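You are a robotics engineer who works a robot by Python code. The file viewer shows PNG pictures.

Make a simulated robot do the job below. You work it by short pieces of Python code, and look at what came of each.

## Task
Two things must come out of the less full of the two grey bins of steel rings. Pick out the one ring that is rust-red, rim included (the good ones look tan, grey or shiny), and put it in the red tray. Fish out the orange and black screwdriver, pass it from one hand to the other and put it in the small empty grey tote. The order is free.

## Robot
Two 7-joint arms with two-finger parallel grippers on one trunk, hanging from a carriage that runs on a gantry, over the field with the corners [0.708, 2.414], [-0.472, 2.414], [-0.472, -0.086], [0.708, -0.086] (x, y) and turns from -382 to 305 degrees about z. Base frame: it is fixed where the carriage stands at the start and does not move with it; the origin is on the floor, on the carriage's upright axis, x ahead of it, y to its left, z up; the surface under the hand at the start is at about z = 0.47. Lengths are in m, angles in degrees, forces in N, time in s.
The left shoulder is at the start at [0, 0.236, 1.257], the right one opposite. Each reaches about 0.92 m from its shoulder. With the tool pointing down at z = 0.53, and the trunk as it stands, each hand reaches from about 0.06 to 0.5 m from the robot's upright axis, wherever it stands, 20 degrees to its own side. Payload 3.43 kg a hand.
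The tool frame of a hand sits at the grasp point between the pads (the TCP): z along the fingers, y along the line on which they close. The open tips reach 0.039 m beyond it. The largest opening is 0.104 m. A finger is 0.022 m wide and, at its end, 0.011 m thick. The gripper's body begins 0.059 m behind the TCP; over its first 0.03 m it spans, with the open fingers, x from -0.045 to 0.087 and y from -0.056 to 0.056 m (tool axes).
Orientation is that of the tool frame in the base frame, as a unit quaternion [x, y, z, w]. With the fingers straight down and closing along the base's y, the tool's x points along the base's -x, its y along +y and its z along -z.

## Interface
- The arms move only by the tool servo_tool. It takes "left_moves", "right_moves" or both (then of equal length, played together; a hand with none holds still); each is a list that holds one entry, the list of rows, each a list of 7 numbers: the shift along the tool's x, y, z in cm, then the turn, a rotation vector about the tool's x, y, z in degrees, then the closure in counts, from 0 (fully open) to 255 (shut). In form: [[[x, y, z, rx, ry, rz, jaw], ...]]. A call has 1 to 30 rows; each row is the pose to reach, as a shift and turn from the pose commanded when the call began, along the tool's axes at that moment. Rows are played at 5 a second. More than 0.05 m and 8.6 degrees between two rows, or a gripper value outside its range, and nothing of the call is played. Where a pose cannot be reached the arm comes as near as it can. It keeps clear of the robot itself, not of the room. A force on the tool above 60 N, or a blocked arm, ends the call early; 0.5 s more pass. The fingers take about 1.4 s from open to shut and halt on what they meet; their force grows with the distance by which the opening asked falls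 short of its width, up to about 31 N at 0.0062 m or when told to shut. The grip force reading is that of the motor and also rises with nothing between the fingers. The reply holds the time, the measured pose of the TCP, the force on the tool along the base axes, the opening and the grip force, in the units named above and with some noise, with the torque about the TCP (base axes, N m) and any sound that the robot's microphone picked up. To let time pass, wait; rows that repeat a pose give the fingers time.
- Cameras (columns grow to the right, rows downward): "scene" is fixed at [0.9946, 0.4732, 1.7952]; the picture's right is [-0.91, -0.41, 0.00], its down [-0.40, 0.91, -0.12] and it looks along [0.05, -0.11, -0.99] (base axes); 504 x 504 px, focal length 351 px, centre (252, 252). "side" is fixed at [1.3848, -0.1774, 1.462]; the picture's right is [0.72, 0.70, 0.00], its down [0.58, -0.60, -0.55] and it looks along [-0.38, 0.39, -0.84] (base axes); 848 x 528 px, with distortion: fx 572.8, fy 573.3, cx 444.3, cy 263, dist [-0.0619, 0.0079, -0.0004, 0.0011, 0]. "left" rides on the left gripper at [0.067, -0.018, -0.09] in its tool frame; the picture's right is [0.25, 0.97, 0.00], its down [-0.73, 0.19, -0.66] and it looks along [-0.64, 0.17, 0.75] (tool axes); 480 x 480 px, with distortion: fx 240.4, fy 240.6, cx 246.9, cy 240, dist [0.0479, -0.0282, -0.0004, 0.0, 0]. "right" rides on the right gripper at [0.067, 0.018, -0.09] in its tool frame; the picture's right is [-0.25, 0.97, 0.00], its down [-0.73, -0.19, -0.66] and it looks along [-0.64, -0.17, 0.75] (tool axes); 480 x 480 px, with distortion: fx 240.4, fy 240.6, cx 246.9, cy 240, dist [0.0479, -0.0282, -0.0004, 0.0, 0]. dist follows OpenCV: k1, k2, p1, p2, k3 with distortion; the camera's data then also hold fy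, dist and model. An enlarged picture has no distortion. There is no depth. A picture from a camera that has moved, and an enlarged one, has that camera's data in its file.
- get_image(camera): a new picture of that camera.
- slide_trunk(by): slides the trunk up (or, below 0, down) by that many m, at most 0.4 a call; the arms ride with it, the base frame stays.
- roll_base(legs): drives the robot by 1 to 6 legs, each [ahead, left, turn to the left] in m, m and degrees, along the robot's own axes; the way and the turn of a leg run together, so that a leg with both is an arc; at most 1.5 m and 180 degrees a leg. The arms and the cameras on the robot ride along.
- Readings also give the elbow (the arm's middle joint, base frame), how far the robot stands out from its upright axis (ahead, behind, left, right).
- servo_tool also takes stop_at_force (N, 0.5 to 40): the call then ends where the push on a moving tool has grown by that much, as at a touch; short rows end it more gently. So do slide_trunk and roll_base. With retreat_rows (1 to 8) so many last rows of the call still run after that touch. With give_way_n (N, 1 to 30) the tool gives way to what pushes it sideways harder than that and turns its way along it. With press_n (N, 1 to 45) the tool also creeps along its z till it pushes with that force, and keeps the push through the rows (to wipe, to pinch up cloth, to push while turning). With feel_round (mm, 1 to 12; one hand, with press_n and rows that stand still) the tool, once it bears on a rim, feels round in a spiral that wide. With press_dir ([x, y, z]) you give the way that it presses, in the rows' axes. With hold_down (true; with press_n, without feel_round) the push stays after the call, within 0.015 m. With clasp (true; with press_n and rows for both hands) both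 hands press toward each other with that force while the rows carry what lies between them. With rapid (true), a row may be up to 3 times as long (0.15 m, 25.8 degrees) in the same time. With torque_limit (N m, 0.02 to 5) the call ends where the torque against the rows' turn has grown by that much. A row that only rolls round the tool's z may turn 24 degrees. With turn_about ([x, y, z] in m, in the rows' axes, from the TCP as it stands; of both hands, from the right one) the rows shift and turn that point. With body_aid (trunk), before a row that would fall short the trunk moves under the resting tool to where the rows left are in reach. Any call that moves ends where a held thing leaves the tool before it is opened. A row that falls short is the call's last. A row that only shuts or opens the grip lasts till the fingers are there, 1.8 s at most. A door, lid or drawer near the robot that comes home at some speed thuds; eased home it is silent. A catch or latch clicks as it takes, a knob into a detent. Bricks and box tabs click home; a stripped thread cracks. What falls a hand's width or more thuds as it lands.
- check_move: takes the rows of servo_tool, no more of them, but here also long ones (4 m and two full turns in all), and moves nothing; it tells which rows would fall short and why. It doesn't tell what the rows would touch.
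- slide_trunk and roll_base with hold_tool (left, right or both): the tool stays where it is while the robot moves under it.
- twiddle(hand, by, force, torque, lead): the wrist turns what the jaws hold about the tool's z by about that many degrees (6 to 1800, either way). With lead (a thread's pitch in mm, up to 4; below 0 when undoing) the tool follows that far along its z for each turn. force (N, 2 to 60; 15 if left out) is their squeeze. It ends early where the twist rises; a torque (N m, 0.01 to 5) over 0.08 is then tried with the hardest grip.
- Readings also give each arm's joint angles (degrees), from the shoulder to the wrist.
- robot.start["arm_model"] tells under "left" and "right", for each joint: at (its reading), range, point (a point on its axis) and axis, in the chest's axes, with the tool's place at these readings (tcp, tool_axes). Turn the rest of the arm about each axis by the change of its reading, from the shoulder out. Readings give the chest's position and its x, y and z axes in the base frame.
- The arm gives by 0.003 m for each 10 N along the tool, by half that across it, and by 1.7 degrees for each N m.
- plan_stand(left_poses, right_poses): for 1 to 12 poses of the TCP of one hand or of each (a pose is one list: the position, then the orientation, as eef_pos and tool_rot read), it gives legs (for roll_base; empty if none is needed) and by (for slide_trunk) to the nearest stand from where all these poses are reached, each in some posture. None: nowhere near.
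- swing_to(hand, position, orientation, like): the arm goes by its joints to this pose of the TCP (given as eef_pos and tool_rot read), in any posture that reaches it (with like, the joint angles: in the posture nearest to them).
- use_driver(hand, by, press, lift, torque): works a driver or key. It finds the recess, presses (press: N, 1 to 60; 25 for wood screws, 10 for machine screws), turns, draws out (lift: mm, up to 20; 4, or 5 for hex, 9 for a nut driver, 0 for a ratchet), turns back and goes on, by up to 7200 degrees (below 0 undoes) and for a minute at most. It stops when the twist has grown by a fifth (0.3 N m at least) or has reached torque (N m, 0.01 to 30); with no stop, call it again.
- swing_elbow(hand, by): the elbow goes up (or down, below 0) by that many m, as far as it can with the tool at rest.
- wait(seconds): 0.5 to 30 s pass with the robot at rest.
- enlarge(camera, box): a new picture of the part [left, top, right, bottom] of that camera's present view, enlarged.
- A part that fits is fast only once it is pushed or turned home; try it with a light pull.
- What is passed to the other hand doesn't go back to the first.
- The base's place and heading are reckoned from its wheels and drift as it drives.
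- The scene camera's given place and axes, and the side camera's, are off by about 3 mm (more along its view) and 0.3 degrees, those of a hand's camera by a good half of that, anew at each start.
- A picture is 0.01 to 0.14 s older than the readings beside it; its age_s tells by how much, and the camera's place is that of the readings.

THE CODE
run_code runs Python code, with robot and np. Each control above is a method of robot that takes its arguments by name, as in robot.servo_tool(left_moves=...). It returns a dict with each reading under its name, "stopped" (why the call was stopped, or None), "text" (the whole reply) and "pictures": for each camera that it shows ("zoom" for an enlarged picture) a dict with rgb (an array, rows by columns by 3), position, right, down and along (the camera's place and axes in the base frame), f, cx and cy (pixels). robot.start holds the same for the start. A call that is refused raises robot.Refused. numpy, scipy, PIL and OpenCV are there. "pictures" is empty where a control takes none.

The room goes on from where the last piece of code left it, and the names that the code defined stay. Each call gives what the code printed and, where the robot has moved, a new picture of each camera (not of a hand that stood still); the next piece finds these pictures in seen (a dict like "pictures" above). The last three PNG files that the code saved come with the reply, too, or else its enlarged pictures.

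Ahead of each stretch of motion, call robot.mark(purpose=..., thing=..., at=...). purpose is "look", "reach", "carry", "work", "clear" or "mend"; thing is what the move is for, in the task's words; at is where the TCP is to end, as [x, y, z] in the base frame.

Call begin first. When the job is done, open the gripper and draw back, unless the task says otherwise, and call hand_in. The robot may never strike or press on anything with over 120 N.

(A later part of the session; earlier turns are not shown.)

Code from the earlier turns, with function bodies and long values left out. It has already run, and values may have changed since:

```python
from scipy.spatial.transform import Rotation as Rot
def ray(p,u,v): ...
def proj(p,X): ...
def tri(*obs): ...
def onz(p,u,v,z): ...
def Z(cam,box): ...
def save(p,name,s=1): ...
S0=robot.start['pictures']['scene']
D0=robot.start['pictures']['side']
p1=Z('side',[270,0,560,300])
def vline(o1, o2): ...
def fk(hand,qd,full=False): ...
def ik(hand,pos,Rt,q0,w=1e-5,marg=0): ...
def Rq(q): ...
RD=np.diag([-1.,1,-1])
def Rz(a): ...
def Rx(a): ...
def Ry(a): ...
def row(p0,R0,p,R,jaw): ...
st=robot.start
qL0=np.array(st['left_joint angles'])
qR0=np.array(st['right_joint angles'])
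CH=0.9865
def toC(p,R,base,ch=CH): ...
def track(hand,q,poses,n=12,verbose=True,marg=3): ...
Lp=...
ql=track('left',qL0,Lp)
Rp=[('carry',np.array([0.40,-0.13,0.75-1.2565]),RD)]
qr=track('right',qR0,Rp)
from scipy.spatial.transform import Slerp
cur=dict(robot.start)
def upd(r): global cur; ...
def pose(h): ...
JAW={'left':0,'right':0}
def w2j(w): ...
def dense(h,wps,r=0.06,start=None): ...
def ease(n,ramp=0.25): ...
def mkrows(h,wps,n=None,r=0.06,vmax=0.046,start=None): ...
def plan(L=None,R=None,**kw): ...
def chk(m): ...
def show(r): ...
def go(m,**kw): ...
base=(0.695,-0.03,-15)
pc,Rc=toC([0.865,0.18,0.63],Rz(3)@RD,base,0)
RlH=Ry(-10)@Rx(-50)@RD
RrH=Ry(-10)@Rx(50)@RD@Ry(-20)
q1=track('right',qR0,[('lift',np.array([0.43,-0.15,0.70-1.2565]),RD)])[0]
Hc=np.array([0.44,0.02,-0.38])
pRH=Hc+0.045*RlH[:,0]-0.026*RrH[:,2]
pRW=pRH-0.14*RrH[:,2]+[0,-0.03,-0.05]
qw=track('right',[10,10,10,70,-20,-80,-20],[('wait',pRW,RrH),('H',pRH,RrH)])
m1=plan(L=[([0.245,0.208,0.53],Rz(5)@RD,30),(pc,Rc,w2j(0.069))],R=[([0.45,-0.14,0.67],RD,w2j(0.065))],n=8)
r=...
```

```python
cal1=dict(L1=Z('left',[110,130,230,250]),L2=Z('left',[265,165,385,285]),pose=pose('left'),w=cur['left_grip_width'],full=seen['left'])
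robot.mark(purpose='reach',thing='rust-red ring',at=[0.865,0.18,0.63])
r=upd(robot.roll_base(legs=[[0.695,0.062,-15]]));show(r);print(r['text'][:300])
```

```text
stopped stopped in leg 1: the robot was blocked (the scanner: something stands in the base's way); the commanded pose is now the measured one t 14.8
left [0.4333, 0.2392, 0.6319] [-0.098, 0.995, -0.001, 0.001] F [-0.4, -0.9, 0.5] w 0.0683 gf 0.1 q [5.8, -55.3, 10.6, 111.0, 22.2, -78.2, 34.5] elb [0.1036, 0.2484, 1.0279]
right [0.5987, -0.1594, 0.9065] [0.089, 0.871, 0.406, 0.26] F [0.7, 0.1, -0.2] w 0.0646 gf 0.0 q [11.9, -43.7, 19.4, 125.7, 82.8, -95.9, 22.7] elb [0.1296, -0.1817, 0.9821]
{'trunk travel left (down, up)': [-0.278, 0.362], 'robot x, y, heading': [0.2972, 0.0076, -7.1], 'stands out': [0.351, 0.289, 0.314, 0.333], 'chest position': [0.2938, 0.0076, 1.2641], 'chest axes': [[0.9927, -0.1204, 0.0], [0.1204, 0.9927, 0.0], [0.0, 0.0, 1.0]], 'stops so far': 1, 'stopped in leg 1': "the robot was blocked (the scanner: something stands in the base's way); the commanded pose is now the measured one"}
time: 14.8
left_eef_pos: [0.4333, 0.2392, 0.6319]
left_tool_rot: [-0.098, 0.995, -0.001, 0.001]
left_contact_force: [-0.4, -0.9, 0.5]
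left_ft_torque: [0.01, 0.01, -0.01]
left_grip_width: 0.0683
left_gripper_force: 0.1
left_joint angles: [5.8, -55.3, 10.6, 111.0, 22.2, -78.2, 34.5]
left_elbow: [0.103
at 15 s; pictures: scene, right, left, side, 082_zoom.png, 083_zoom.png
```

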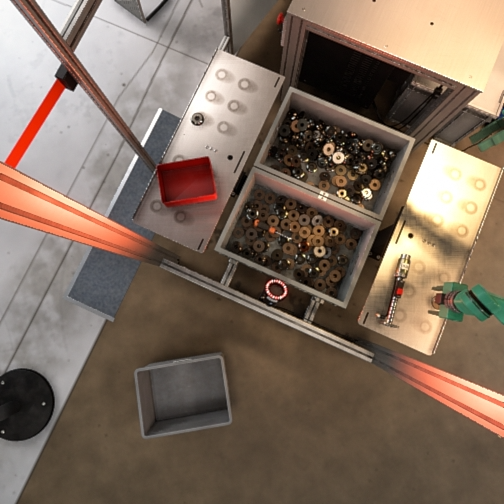

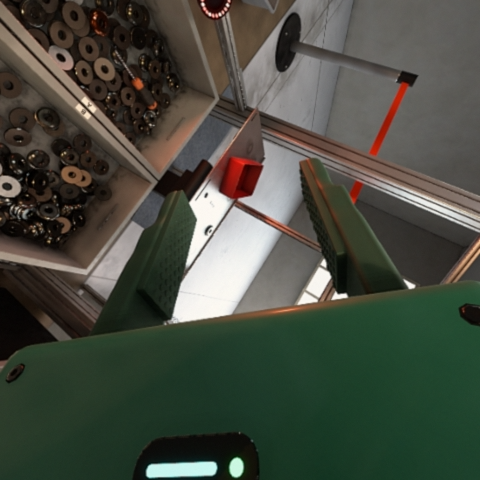

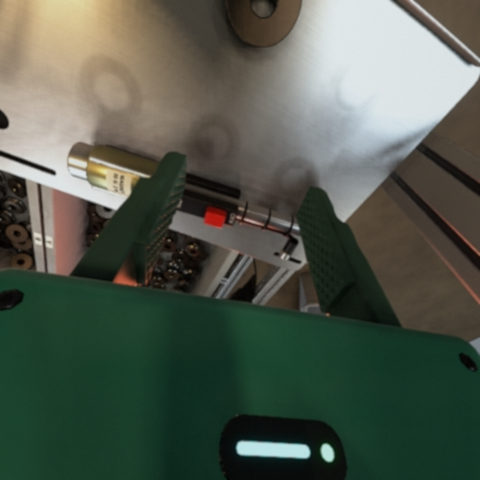

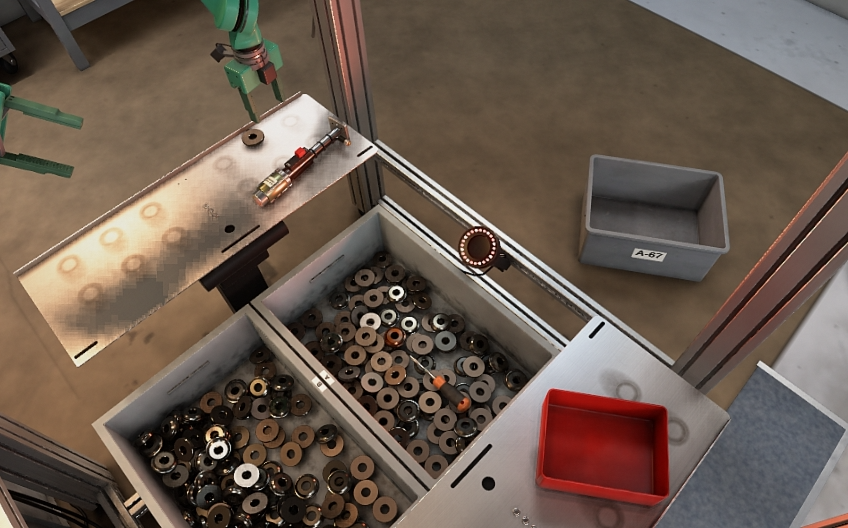

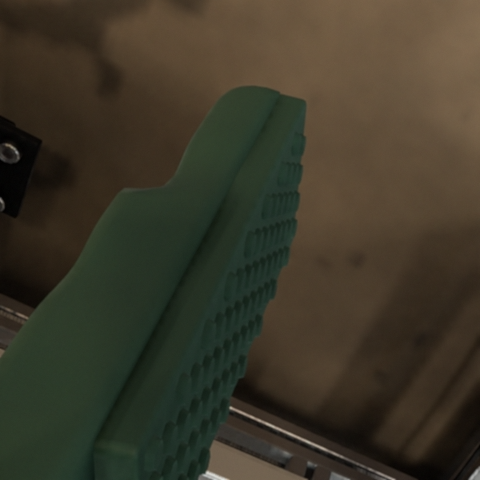

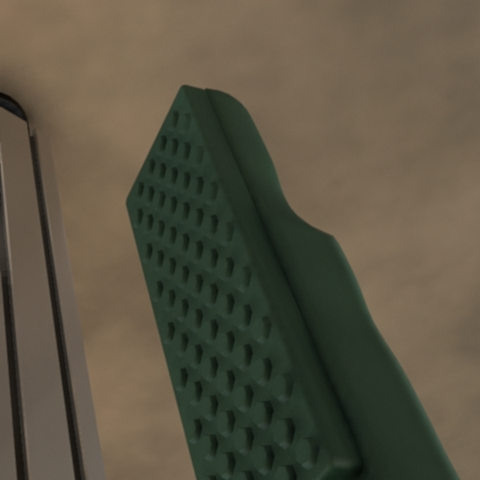

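```python
print(r['text'])
pr=seen['right'];print({k:v for k,v in pr.items() if k!='rgb'})
a=Z('right',[300,100,480,300]);save(a,'a.png',2)
save(pr,'b.png',2)
for uv in((479,240),(440,280),(479,265),(479,205),(479,100),(479,0),(400,0)):
    o,d=ray(pr,*uv);print(uv,d)
q=[0,1,0,0]
for P in([0.865,0.18,0.216],[1.09,0.167,0.22],[1.38,0.19,0.517]):
  for h in('left_poses','right_poses'):
    print(P,h,robot.plan_stand(**{h:[P+q]})['text'].replace('\n',' '))
```

```text
time: 14.8
left_eef_pos: [0.4333, 0.2392, 0.6319]
left_tool_rot: [-0.098, 0.995, -0.001, 0.001]
left_contact_force: [-0.4, -0.9, 0.5]
left_ft_torque: [0.01, 0.01, -0.01]
left_grip_width: 0.0683
left_gripper_force: 0.1
left_joint angles: [5.8, -55.3, 10.6, 111.0, 22.2, -78.2, 34.5]
left_elbow: [0.1036, 0.2484, 1.0279]
right_eef_pos: [0.5987, -0.1594, 0.9065]
right_tool_rot: [0.089, 0.871, 0.406, 0.26]
right_contact_force: [0.7, 0.1, -0.2]
right_ft_torque: [0.01, -0.01, 0.01]
right_grip_width: 0.0646
right_gripper_force: 0.0
right_joint angles: [11.9, -43.7, 19.4, 125.7, 82.8, -95.9, 22.7]
right_elbow: [0.1296, -0.1817, 0.9821]
trunk travel left (down, up): [-0.278, 0.362]
robot x, y, heading: [0.2972, 0.0076, -7.1]
stands out: [0.351, 0.289, 0.314, 0.333]
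chest position: [0.2938, 0.0076, 1.2641]
chest axes: [[0.9927, -0.1204, 0.0], [0.1204, 0.9927, 0.0], [0.0, 0.0, 1.0]]
stops so far: 1
stopped in leg 1: the robot was blocked (the scanner: something stands in the base's way); the commanded pose is now the measured one
{'position': array([ 0.4939, -0.1814,  0.9434]), 'right': array([0.1625, 0.5411, 0.8251]), 'down': array([ 0.2846, -0.8263,  0.4859]), 'along': array([ 0.9448,  0.1558, -0.2882]), 'f': 240.4, 'cx': 246.9, 'cy': 240.0, 'fy': 240.6, 'dist': array([ 0.0479, -0.0282, -0.0004,  0.    ,  0.    ]), 'model': 'radial', 'age_s': 0.116}
(479, 240) [0.798  0.4849 0.3579]
(440, 280) [0.872  0.3484 0.3439]
(479, 265) [0.8168 0.4226 0.3928]
(479, 205) [0.7645 0.5674 0.3059]
(479, 100) [0.6273 0.7651 0.1457]
(479, 0) [0.4723 0.8813 0.0168]
(400, 0) [ 0.4991  0.8514 -0.1612]
[0.865, 0.18, 0.216] left_poses legs: [[0.4147, -0.0113, 0.0]] by: -0.2
[0.865, 0.18, 0.216] right_poses legs: [[0.3644, 0.4032, 0.0], [0.0, 0.0, 15.0]] by: -0.2
[1.09, 0.167, 0.22] left_poses legs: [[0.4003, 0.1075, 0.0], [0.0, 0.0, -60.0]] by: -0.2
[1.09, 0.167, 0.22] right_poses legs: [[0.375, 0.3, 0.0], [0.0, 0.0, 60.0]] by: -0.2
[1.38, 0.19, 0.517] left_poses legs: [[0.3981, 0.1255, 0.0], [0.0, 0.0, -60.0]] by: -0.2
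[1.38, 0.19, 0.517] right_poses legs: [[0.3946, 0.1545, 0.0], [0.0, 0.0, 90.0]] by: -0.2
at 15 s; pictures: scene, side, a.png, b.png
```

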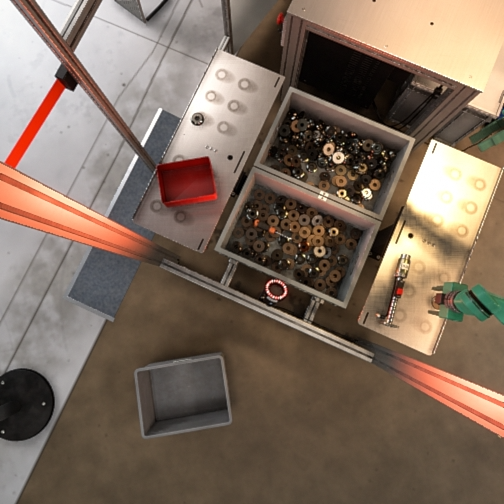

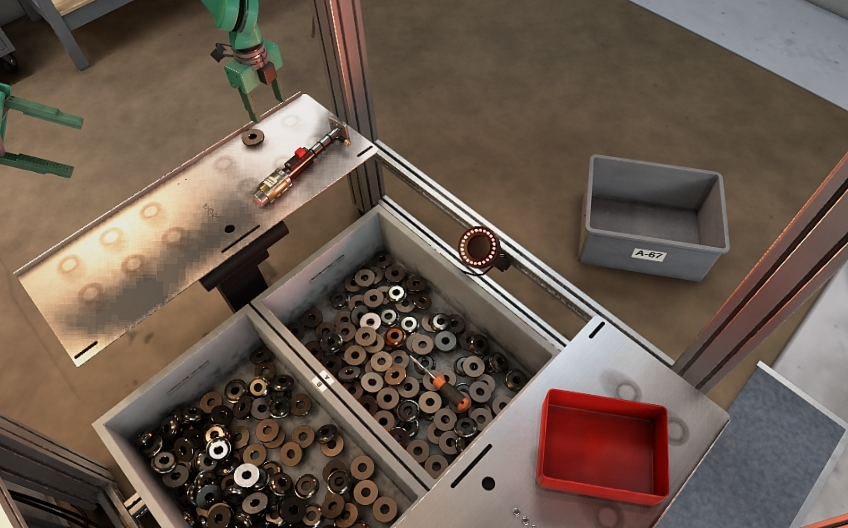

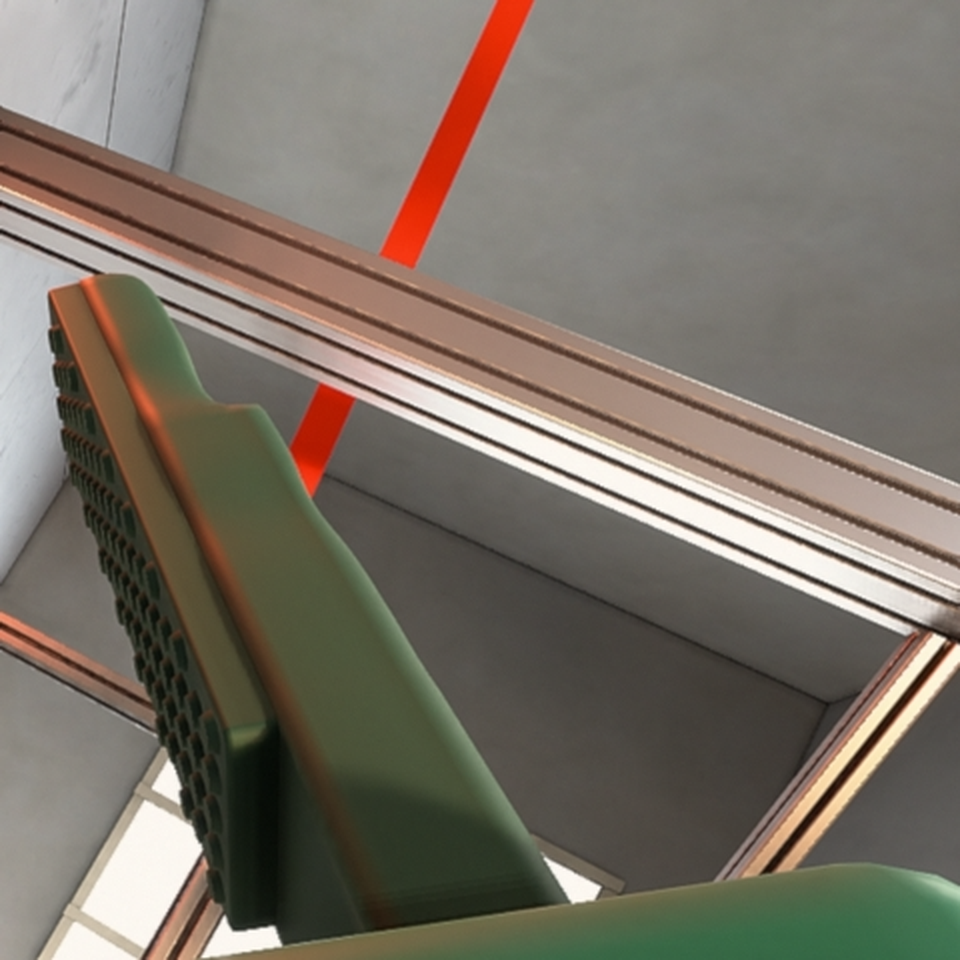

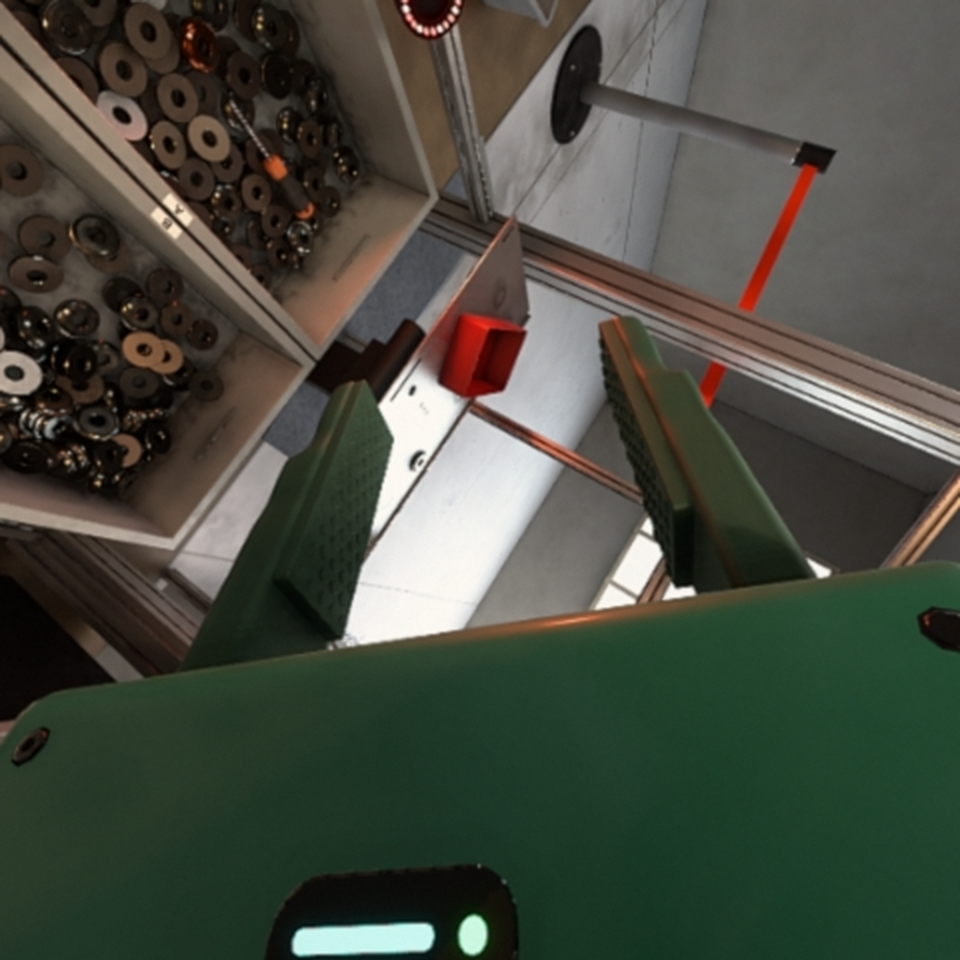

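```python
def stand_of(r):
    if r.get('legs') is None:return None
    x,y,h=cur['robot x, y, heading']
    for a,l,t in r['legs']:
        c,s=np.cos(np.radians(h)),np.sin(np.radians(h));x+=a*c-l*s;y+=a*s+l*c;h+=t
    return round(x,3),round(y,3),round(h,1),r['by']
q=[0,1,0,0]
for x in np.arange(0.85,1.36,0.05):
    r=robot.plan_stand(left_poses=[[float(x),0.236,0.85]+q],right_poses=[[float(x),-0.236,0.85]+q]);print(round(x,2),stand_of(r))
```

```text
0.85 (np.float64(0.534), np.float64(-0.087), -7.1, 0.0)
0.9 (np.float64(0.534), np.float64(-0.087), -7.1, 0.0)
0.95 (np.float64(0.534), np.float64(-0.087), -7.1, 0.0)
1.0 (np.float64(0.534), np.float64(-0.087), -7.1, 0.0)
1.05 (np.float64(0.561), np.float64(-0.087), -7.1, 0.0)
1.1 (np.float64(0.604), np.float64(0.045), -7.1, 0.0)
1.15 (np.float64(0.669), np.float64(-0.039), -7.1, 0.0)
1.2 (np.float64(0.708), np.float64(0.02), -7.1, 0.0)
1.25 (np.float64(0.708), np.float64(-0.01), -7.1, -0.2)
1.3 (np.float64(0.708), np.float64(-0.01), -7.1, -0.2)
1.35 None
at 15 s; pictures: scene, side
```

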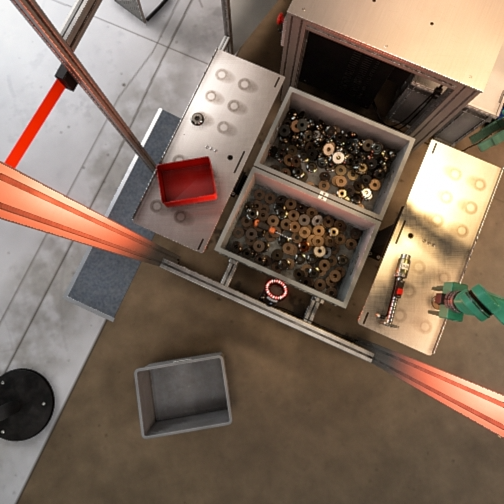

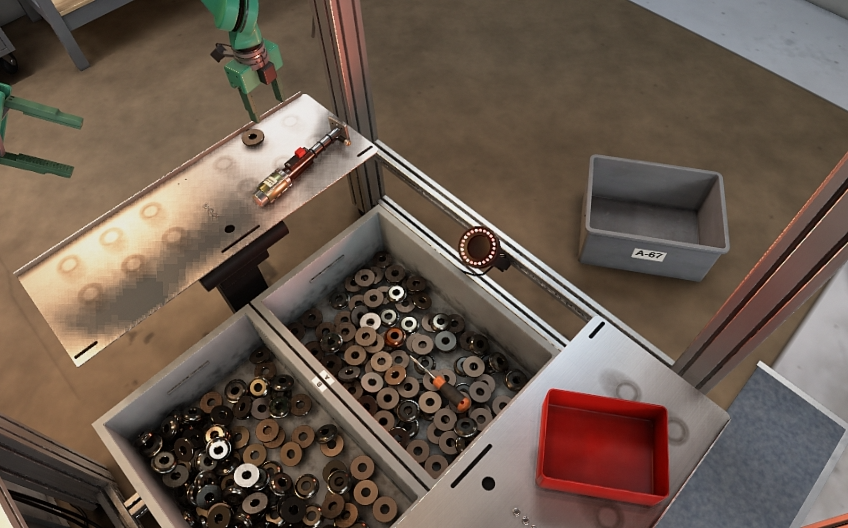

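```python
import time
def probe(bx,by,hd=-7.1,rad=0.56,z=0.66):
    B=Rz(hd);out={}
    for h,s in(('left',1),('right',-1)):
        P=[]
        for a in(-35,30,100):
            d=np.array([np.cos(np.radians(a)),s*np.sin(np.radians(a)),0])
            p=B@(np.array([0,s*0.236,0])+rad*d)+[bx,by,z]
            P.append(list(map(float,p))+list(map(float,Rot.from_matrix(B@Rz(s*a)@RD).as_quat())))
        out[h+'_poses']=P
    return stand_of(robot.plan_stand(**out))
t=time.time()
for rad in(0.56,0.6,0.63):
    print(rad,probe(0.0,0.0,rad=rad),probe(0.68,0.0,rad=rad),time.time()-t)
```

```text
0.56 (np.float64(-0.01), np.float64(-0.03), -7.1, -0.2) (np.float64(0.708), np.float64(-0.01), -7.1, -0.2) 0.9131717681884766
0.6 (np.float64(-0.01), np.float64(-0.03), -7.1, -0.2) (np.float64(0.707), np.float64(-0.037), -7.1, -0.2) 1.792527198791504
0.63 None (np.float64(0.708), np.float64(-0.01), -7.1, -0.2) 2.592421531677246
at 15 s; pictures: scene, side
```

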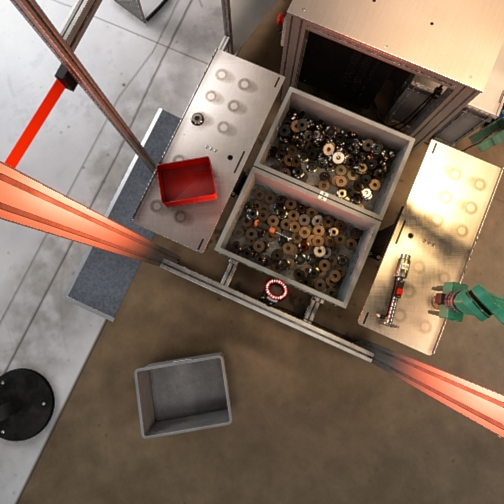

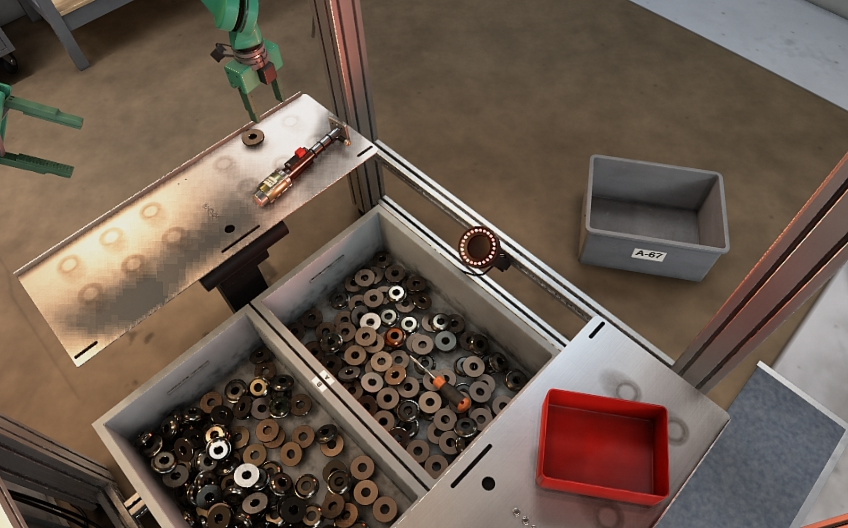

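```python
res={}
t=time.time()
for by in(-0.08,0.0,0.08,0.16,0.24,0.32):
    line=[]
    for bx in np.arange(0.22,0.72,0.06):
        s=probe(float(bx),by,rad=0.58);res[(round(bx,2),by)]=s
        line.append('   None    ' if s is None else '%.2f,%5.2f%s'%(s[0],s[1],'' if abs(s[2]+7.1)<1 else 'h%d'%s[2]))
    print(by,' | '.join(line))
print(time.time()-t)
```

```text
-0.08 0.28,-0.09 | 0.28,-0.09 | 0.28,-0.09 |    None     |    None     | 0.58,-0.09 | 0.65,-0.09 | 0.71,-0.09 | 0.71,-0.09
0.0 0.22, 0.02 | 0.30, 0.01 | 0.30, 0.01 |    None     |    None     |    None     | 0.59,-0.03 | 0.71,-0.01 | 0.71,-0.06
0.08 0.23, 0.09 | 0.23, 0.09 |    None     |    None     |    None     | 0.54, 0.13 | 0.60, 0.04 | 0.71, 0.07 | 0.71, 0.04
0.16 0.17, 0.17 |    None     |    None     |    None     |    None     | 0.54, 0.13 | 0.61, 0.12 | 0.71, 0.15 | 0.71, 0.11
0.24 0.18, 0.25 |    None     |    None     |    None     |    None     | 0.55, 0.20 | 0.62, 0.19 | 0.71, 0.24 | 0.71, 0.20
0.32 0.18, 0.32 |    None     |    None     |    None     |    None     | 0.56, 0.28 | 0.64, 0.34 | 0.71, 0.31 | 0.71, 0.29
22.272908687591553
at 15 s; pictures: scene, side
```

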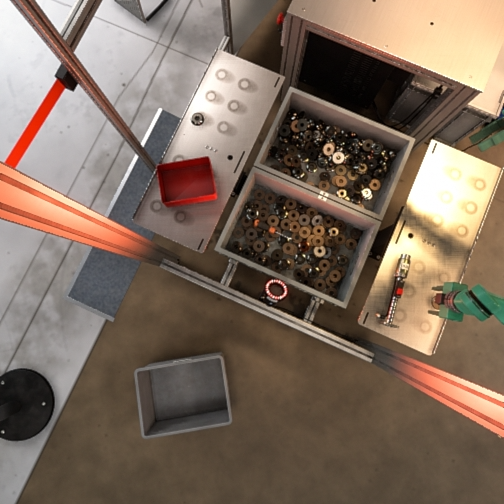

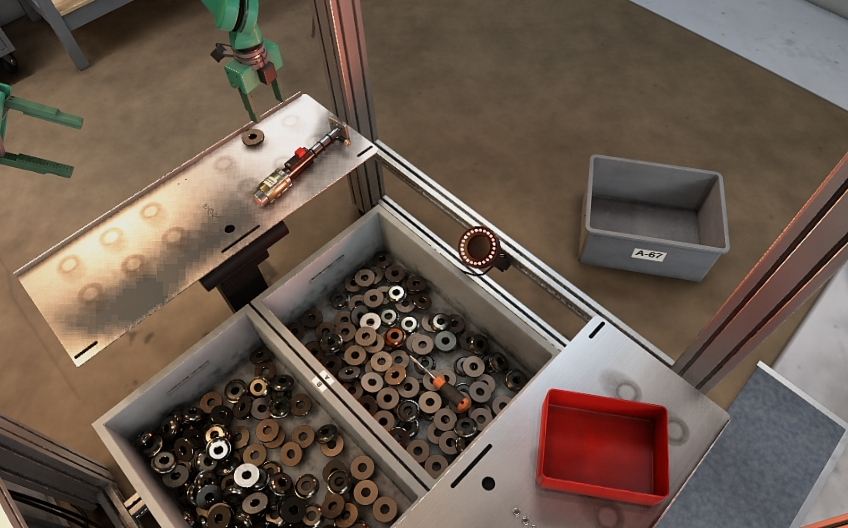

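```python
def sweep(hd,ys,xs):
    for by in ys:
        line=[]
        for bx in xs:
            s=probe(float(bx),float(by),hd=hd,rad=0.58)
            line.append('   None   ' if s is None else '%5.2f,%.2f%s'%(s[0],s[1],'' if abs((s[2]-hd+180)%360-180)<1 else 'h%d'%s[2]))
        print('%.2f'%by,' | '.join(line))
t=time.time()
print('heading -7');sweep(-7.1,np.arange(0.4,1.05,0.09),np.arange(0.16,0.72,0.09))
print(time.time()-t)
```

```text
heading -7
0.40  0.20,0.40 |  0.20,0.40 |    None    |    None    |  0.57,0.35 |  0.64,0.34 |  0.71,0.36
0.49    None    |    None    |    None    |    None    |    None    |    None    |    None   
0.58    None    |    None    |    None    |    None    |    None    |    None    |  0.71,0.63
0.67  0.16,0.70 |    None    |    None    |    None    |    None    |  0.61,0.72 |  0.71,0.63
0.76  0.16,0.70 |  0.24,0.77 |    None    |    None    |    None    |  0.61,0.72 |  0.71,0.71
0.85  0.18,0.85 |  0.25,0.84 |  0.33,0.91 |  0.48,0.89 |  0.56,0.88 |  0.62,0.80 |  0.71,0.81
0.94  0.18,0.93 |  0.26,0.92 |  0.33,0.91 |  0.48,0.89 |  0.57,0.96 |  0.64,0.95 |  0.71,0.88
1.03  0.19,1.00 |  0.27,0.99 |  0.34,0.98 |  0.50,1.04 |  0.58,1.03 |  0.65,1.02 |  0.71,0.98
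21.664064168930054
at 15 s; pictures: scene, side
```

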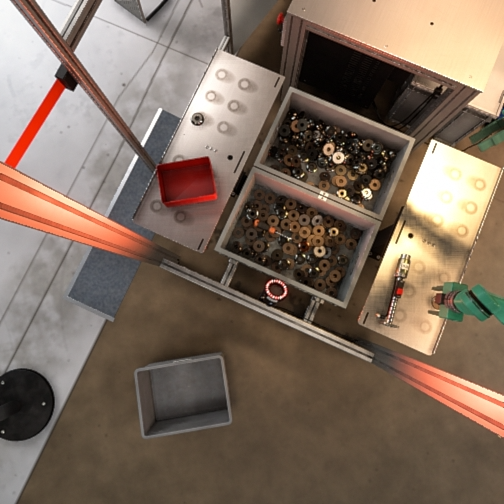

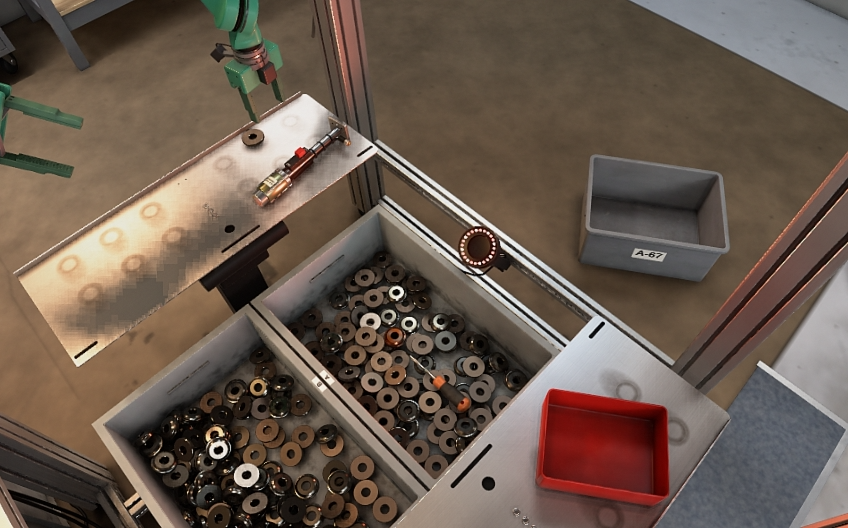

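```python
print('heading -97');sweep(-97.1,np.arange(0.2,1.0,0.09),np.arange(0.07,0.72,0.09))
pa=Z('side',[290,0,400,130]);save(pa,'a.png')
pb=Z('scene',[364,310,504,450]);save(pb,'b.png',2)
save(seen['left'] if 'left' in seen else robot.get_image(camera='left')['pictures']['left'],'c.png',2)
```

```text
heading -97
0.20  0.09,0.18 |  0.17,0.17 |  0.24,0.17 |    None    |    None    |  0.55,0.20 |  0.62,0.19 |  0.71,0.14
0.29  0.10,0.26 |  0.18,0.25 |  0.25,0.24 |    None    |    None    |  0.56,0.28 |  0.56,0.28 |  0.71,0.24
0.38  0.04,0.34 |  0.18,0.32 |  0.26,0.32 |    None    |    None    |    None    |    None    |    None   
0.47    None    |    None    |    None    |    None    |    None    |    None    |    None    |    None   
0.56    None    |    None    |    None    |    None    |    None    |    None    |    None    |    None   
0.65  0.08,0.71 |  0.16,0.70 |    None    |    None    |    None    |    None    |    None    |  0.71,0.63
0.74  0.08,0.71 |  0.16,0.70 |    None    |    None    |    None    |    None    |    None    |  0.71,0.69
0.83  0.09,0.79 |  0.17,0.78 |    None    |    None    |    None    |    None    |  0.63,0.87 |  0.71,0.76
0.92  0.10,0.86 |  0.18,0.85 |  0.26,0.92 |  0.33,0.91 |  0.41,0.90 |  0.48,0.89 |  0.63,0.87 |  0.71,0.85
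at 15 s; pictures: scene, side, a.png, b.png, c.png
```

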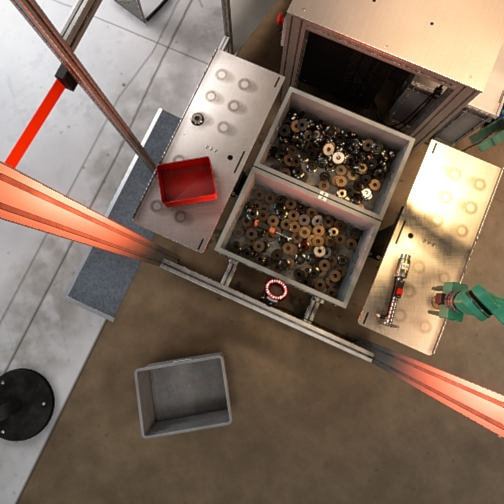

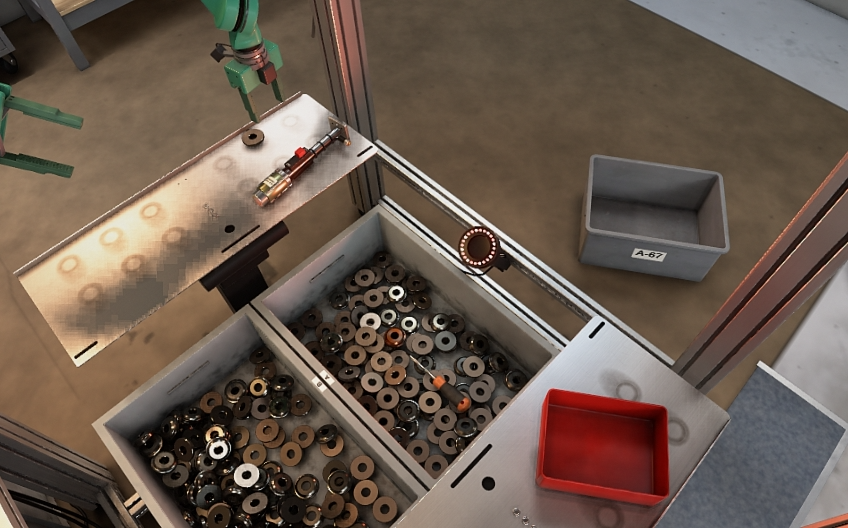

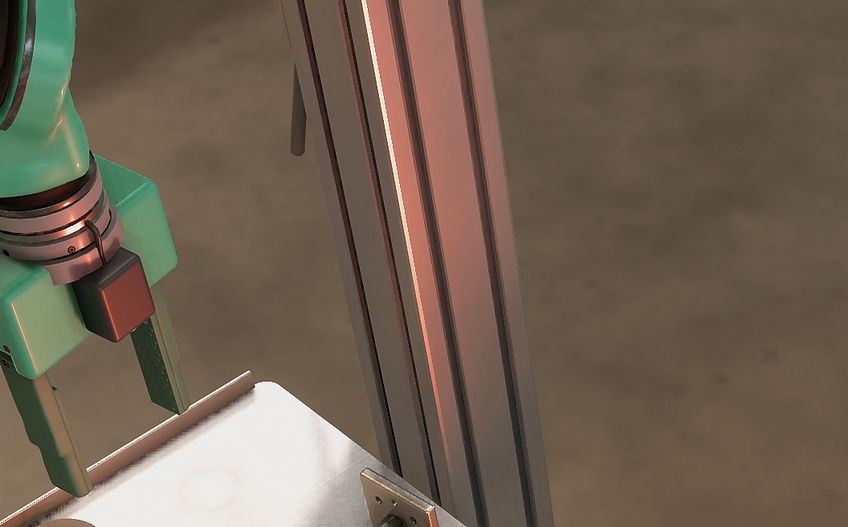

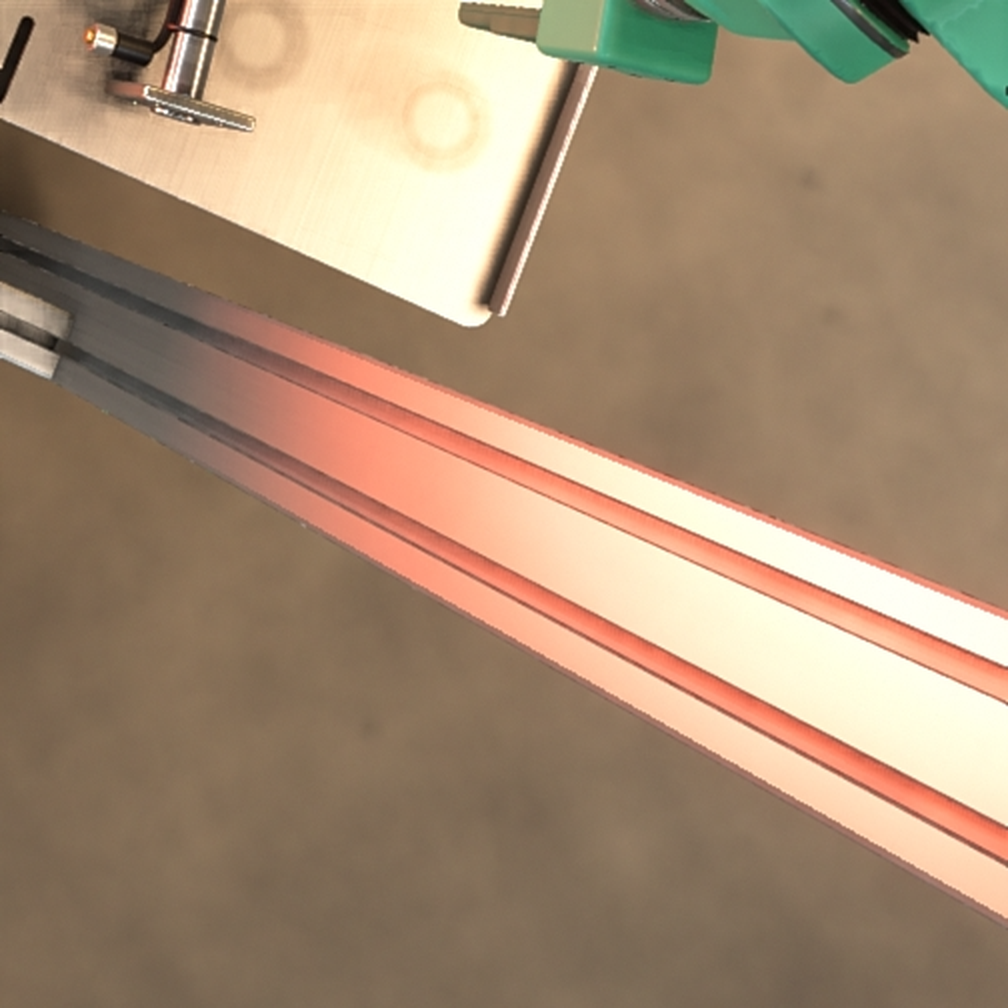

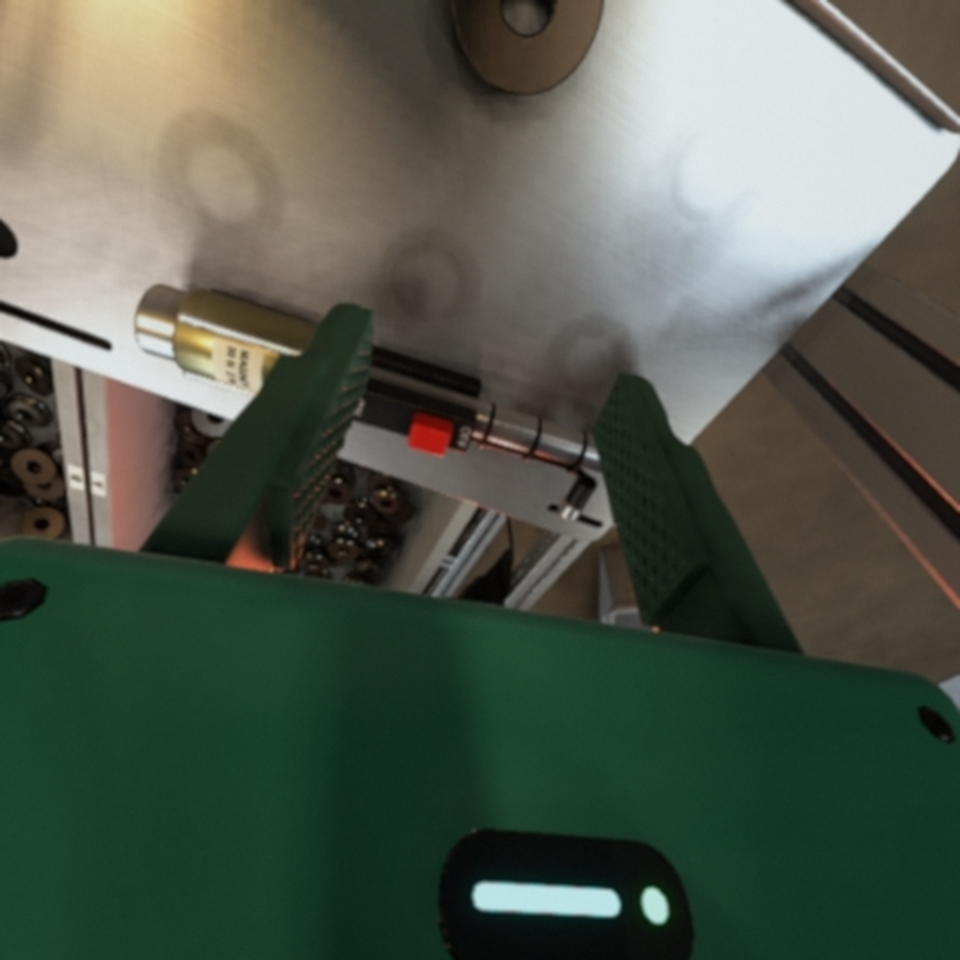

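```python
for hd in(-7.1,-97.1,82.9):
    print('heading',hd);sweep(hd,[0.44,0.51,0.58],np.arange(-0.44,0.2,0.08))
for hd in(-52.1,-97.1,-112.1,-127.1,-142.1,-172.1):
    print('heading',hd);sweep(hd,[0.56,0.6,0.64,0.68],[0.62,0.66,0.70])
# post 1 from the enlarged pictures
print('post1 +x+y',vline((pa,484,0),(pb,1008/2,926/2)),'+x-y',vline((pa,360,0),(pb,1008/2,610/2)),'-x-y',vline((pa,283,0),(pb,1008/2,610/2)))
print(vline((pa,554,526),(pb,300/2,525/2)),vline((pa,452,505),(pb,300/2,333/2)),vline((pa,383,470),(pb,300/2,333/2)))
```

```text
heading -7.1
0.44 -0.41,0.40 | -0.34,0.39 | -0.25,0.45 | -0.18,0.45 | -0.10,0.43 | -0.03,0.43 |  0.05,0.42 |  0.12,0.41
0.51 -0.40,0.47 | -0.32,0.54 | -0.24,0.53 | -0.17,0.52 | -0.09,0.51 | -0.02,0.50 |    None    |    None   
0.58 -0.39,0.55 | -0.32,0.54 | -0.23,0.60 | -0.16,0.59 | -0.08,0.58 | -0.08,0.58 |    None    |    None   
heading -97.1
0.44 -0.41,0.40 | -0.34,0.39 | -0.26,0.38 | -0.18,0.45 | -0.10,0.43 | -0.03,0.43 |    None    |    None   
0.51 -0.40,0.47 | -0.33,0.46 | -0.25,0.45 | -0.18,0.45 | -0.09,0.51 | -0.02,0.50 |    None    |    None   
0.58 -0.39,0.55 | -0.39,0.55 | -0.24,0.53 | -0.17,0.52 | -0.08,0.58 | -0.01,0.57 | -0.01,0.57 |    None   
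heading 82.9
0.44 -0.47,0.50 | -0.33,0.46 | -0.25,0.45 | -0.18,0.45 | -0.10,0.43 | -0.02,0.50 |    None    |    None   
0.51 -0.46,0.57 | -0.32,0.54 | -0.24,0.53 | -0.17,0.52 | -0.09,0.51 | -0.02,0.50 | -0.02,0.50 |    None   
0.58 -0.46,0.65 | -0.31,0.61 | -0.23,0.60 | -0.16,0.59 | -0.08,0.58 | -0.01,0.57 | -0.01,0.57 |    None   
heading -52.1
0.56    None    |    None    |    None   
0.60    None    |    None    |    None   
0.64    None    |    None    |    None   
0.68    None    |    None    |    None   
heading -97.1
0.56    None    |    None    |    None   
0.60    None    |  0.71,0.63 |  0.71,0.63
0.64  0.68,0.64 |  0.71,0.63 |  0.71,0.63
0.68  0.68,0.64 |  0.68,0.64 |  0.71,0.63
heading -112.1
0.56    None    |    None    |    None   
0.60    None    |    None    |    None   
0.64    None    |    None    |    None   
0.68    None    |    None    |    None   
heading -127.1
0.56    None    |    None    |    None   
0.60    None    |    None    |    None   
0.64    None    |    None    |    None   
0.68    None    |    None    |    None   
heading -142.1
0.56    None    |    None    |    None   
0.60    None    |    None    |    None   
0.64    None    |    None    |    None   
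0.68    None    |    None    |    None   
heading -172.1
0.56    None    |    None    |    None   
0.60    None    |    None    |    None   
0.64    None    |    None    |    None   
0.68    None    |    None    |    None   
post1 +x+y [0.4354 0.5297] +x-y [0.4326 0.4511] -x-y [0.3615 0.4483]
[0.4317 0.5323] [0.4282 0.4538] [0.3562 0.4513]
at 15 s; pictures: scene, side
```

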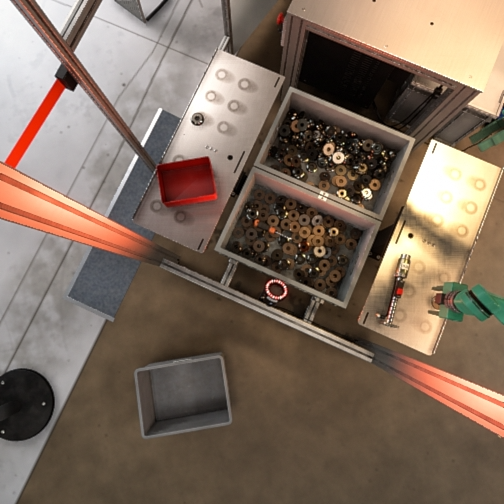

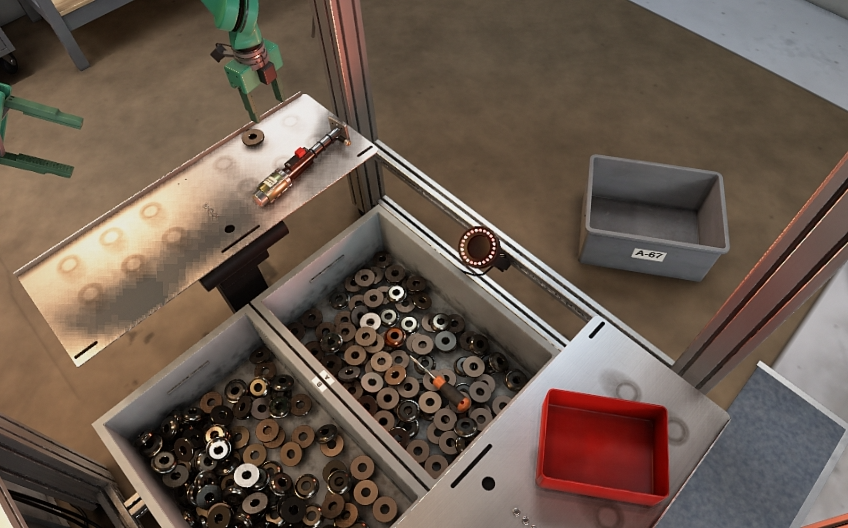

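```python
def onx(p,u,v,x):
    o,d=ray(p,u,v);return o+d*(x-o[0])/d[0]
print('rail',onx(pb,35,156,0.433),onx(pb,26,188,0.433),onx(p1,364,249,0.433),onx(p1,357,262,0.433))
for hd in(7.9,22.9):
    print('heading',hd);sweep(hd,[0.56,0.6,0.64,0.7,0.78,0.86],[0.62,0.70])
base=(0.705,0.64,20)
qR=np.array(cur['right_joint angles'])
Rp=[('mid',*toC([1.0,0.38,0.63],Rz(0)@RD,base)),('in',*toC([0.89,0.22,0.50],Rz(3)@RD,base)),('pre',*toC([0.865,0.18,0.33],Rz(3)@RD,base)),('ring',*toC([0.865,0.18,0.216],Rz(3)@RD,base)),('up',*toC([0.93,0.18,0.45],Rz(0)@RD,base)),('over',*toC([1.15,0.18,0.61],Rz(-10)@RD,base)),('over tray',*toC([1.37,0.19,0.61],Rz(-20)@RD,base)),('tray',*toC([1.37,0.19,0.517],Rz(-20)@RD,base)),('over tray',*toC([1.37,0.19,0.61],Rz(-20)@RD,base)),('over',*toC([1.12,0.17,0.57],RD,base)),('sd',*toC([1.09,0.167,0.224],RD,base))]
qs=track('right',qR,Rp)
for (nm,_,_),q in zip(Rp,qs):
    P=fk('right',q,True)[2];W=(Rz(base[2])@P.T).T+[base[0],base[1],CH];print(nm,'sh',W[1],'j3',W[2],'elbow',W[3],'j5',W[4],'wrist',W[5])
```

```text
rail [0.433  0.4925 0.2968] [0.433  0.5296 0.3067] [0.433  0.5362 0.2978] [0.433  0.5186 0.281 ]
heading 7.9
0.56    None    |    None   
0.60  0.68,0.64 |  0.71,0.63
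0.64  0.68,0.64 |  0.71,0.69
0.70  0.69,0.71 |  0.71,0.73
0.78  0.62,0.80 |  0.71,0.81
0.86  0.63,0.87 |  0.71,0.88
heading 22.9
0.56    None    |    None   
0.60  0.68,0.64 |  0.71,0.65
0.64  0.68,0.64 |  0.71,0.69
0.70  0.69,0.71 |  0.71,0.73
0.78  0.62,0.80 |  0.71,0.84
0.86  0.63,0.87 |  0.71,0.91
right mid [  30.  -54.   37.  131.   63. -152.   53.] err 0.0000 elbow [-0.122 -0.165 -0.262]
right in [  82.  -41.   11.  127.   41. -120.  -24.] err 0.0000 elbow [-0.021 -0.083 -0.281]
right pre [ 92. -25.  -0. 100.  26. -89. -48.] err 0.0000 elbow [ 0.003 -0.133 -0.309]
right ring [ 92. -11.  -8.  77.  19. -68. -56.] err 0.0000 elbow [ 0.001 -0.188 -0.324]
right up [  79.  -29.    9.  113.   38. -114.  -21.] err 0.0000 elbow [-0.019 -0.138 -0.306]
right over [  53.   -9.   34.   90.   66. -155.   43.] err 0.0000 elbow [ 0.047 -0.299 -0.289]
right over tray [  41.   38.   13.   49.   45. -126.   43.] err 0.0000 elbow [ 0.188 -0.401 -0.197]
right tray [  41.   43.    3.   42.   34. -107.   32.] err 0.0000 elbow [ 0.19  -0.403 -0.204]
right over tray [  41.   38.   14.   49.   45. -126.   43.] err 0.0000 elbow [ 0.188 -0.401 -0.197]
right over [  57.  -10.   26.   96.   58. -145.   21.] err 0.0000 elbow [ 0.029 -0.28  -0.305]
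right sd [ 60.  14.  -7.  49.  18. -67. -21.] err 0.0000 elbow [ 0.05  -0.321 -0.312]
mid sh [0.7857 0.4183 0.9865] j3 [0.6576 0.4411 0.8903] elbow [0.6466 0.4431 0.7248] j5 [0.77   0.4211 0.7399] wrist [1.     0.3801 0.8445]
in sh [0.7857 0.4183 0.9865] j3 [0.7365 0.5116 0.8638] elbow [0.7138 0.5548 0.7052] j5 [0.7717 0.4448 0.683 ] wrist [0.89   0.22   0.7145]
pre sh [0.7857 0.4183 0.9865] j3 [0.7642 0.4828 0.8397] elbow [0.7531 0.5161 0.6775] j5 [0.7868 0.4147 0.6104] wrist [0.865  0.18   0.5445]
ring sh [0.7857 0.4183 0.9865] j3 [0.7758 0.448  0.8278] elbow [0.7706 0.4636 0.6627] j5 [0.7965 0.3856 0.5668] wrist [0.865  0.18   0.4305]
up sh [0.7857 0.4183 0.9865] j3 [0.7445 0.4862 0.8456] elbow [0.7341 0.5034 0.6808] j5 [0.7976 0.3986 0.6502] wrist [0.93   0.18   0.6645]
over sh [0.7857 0.4183 0.9865] j3 [0.765  0.4319 0.8267] elbow [0.8518 0.3751 0.6971] j5 [0.9564 0.3067 0.7149] wrist [1.1501 0.1801 0.8245]
over tray sh [0.7857 0.4183 0.9865] j3 [0.8792 0.3818 0.8597] elbow [1.0191 0.3272 0.7891] j5 [1.136  0.2815 0.7755] wrist [1.3701 0.1901 0.8245]
tray sh [0.7857 0.4183 0.9865] j3 [0.888  0.3784 0.8678] elbow [1.0209 0.3265 0.7829] j5 [1.1318 0.2832 0.741 ] wrist [1.3701 0.19   0.7315]
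over tray sh [0.7857 0.4183 0.9865] j3 [0.8791 0.3818 0.8596] elbow [1.0191 0.3272 0.7892] j5 [1.136  0.2815 0.7756] wrist [1.3701 0.1901 0.8245]
over sh [0.7857 0.4183 0.9865] j3 [0.7634 0.4348 0.8271] elbow [0.8277 0.3872 0.6817] j5 [0.9287 0.3121 0.691 ] wrist [1.1201 0.1701 0.7845]
sd sh [0.7857 0.4183 0.9865] j3 [0.8166 0.3928 0.8298] elbow [0.862  0.3553 0.6747] j5 [0.9243 0.3038 0.5777] wrist [1.09   0.167  0.4385]
at 15 s; pictures: scene, side
```

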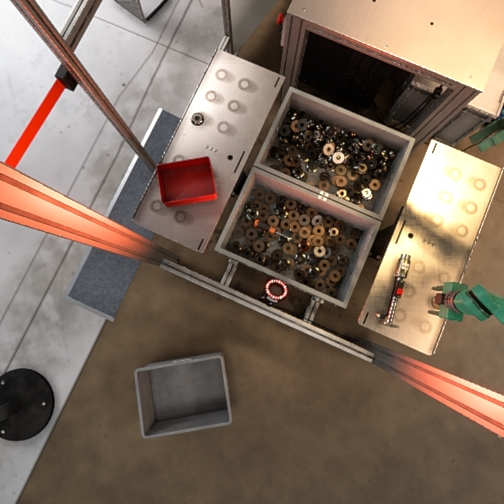

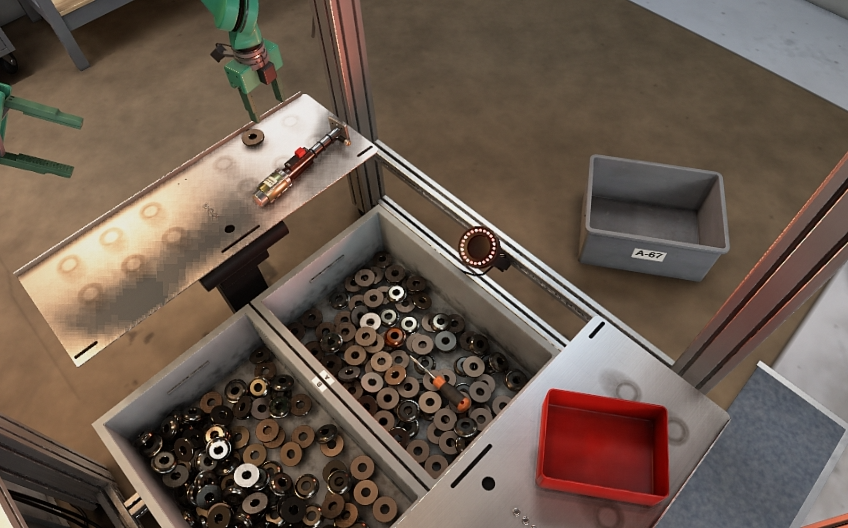

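```python
def legs_to(pts,start=None):
    x,y,h=start or cur['robot x, y, heading'];out=[]
    for X,Y,H in pts:
        d=Rz(h)[:2,:2].T@np.array([X-x,Y-y]);th=np.radians(H-h)
        V=np.eye(2) if abs(th)<1e-6 else np.array([[np.sin(th),-(1-np.cos(th))],[1-np.cos(th),np.sin(th)]])/th
        a=np.linalg.solve(V,d);out.append([round(float(a[0]),4),round(float(a[1]),4),round(float(H-h),2)]);x,y,h=X,Y,H
    return out
h0=cur['robot x, y, heading'][2]
lg=legs_to([(-0.11,0.21,h0),(-0.11,0.99,h0),(0.69,1.0,20)]);print(lg)
robot.mark(purpose='reach',thing='rust-red ring (round the frame post to the open side of the bins)',at=[1.04,0.99,0.907])
r=upd(robot.roll_base(legs=lg));show(r)
```

```text
[[-0.4291, 0.1505, 0.0], [-0.0964, 0.774, 0.0], [0.8035, -0.0807, 27.1]]
stopped None t 25.8
left [0.7086, 1.2926, 0.6306] [-0.331, 0.943, -0.001, 0.001] F [-1.1, 0.1, 0.3] w 0.0683 gf 0.1 q [5.8, -55.3, 10.6, 111.0, 22.2, -78.3, 34.5] elb [0.4131, 1.1463, 1.0331]
right [1.0392, 1.0154, 0.9078] [-0.119, 0.869, 0.455, 0.156] F [-0.8, 0.3, -0.9] w 0.0646 gf 0.1 q [11.9, -43.7, 19.4, 125.7, 82.8, -95.9, 22.7] elb [0.6318, 0.7826, 0.9854]
{'trunk travel left (down, up)': [-0.278, 0.362], 'robot x, y, heading': [0.6899, 1.0217, 20.4], 'stands out': [0.351, 0.289, 0.314, 0.332], 'chest position': [0.6933, 1.0235, 1.2652], 'chest axes': [[0.936, 0.352, -0.0001], [-0.352, 0.936, 0.0001], [0.0001, 0.0, 1.0]], 'stops so far': 1}
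at 26 s; pictures: scene, right, left, side
```

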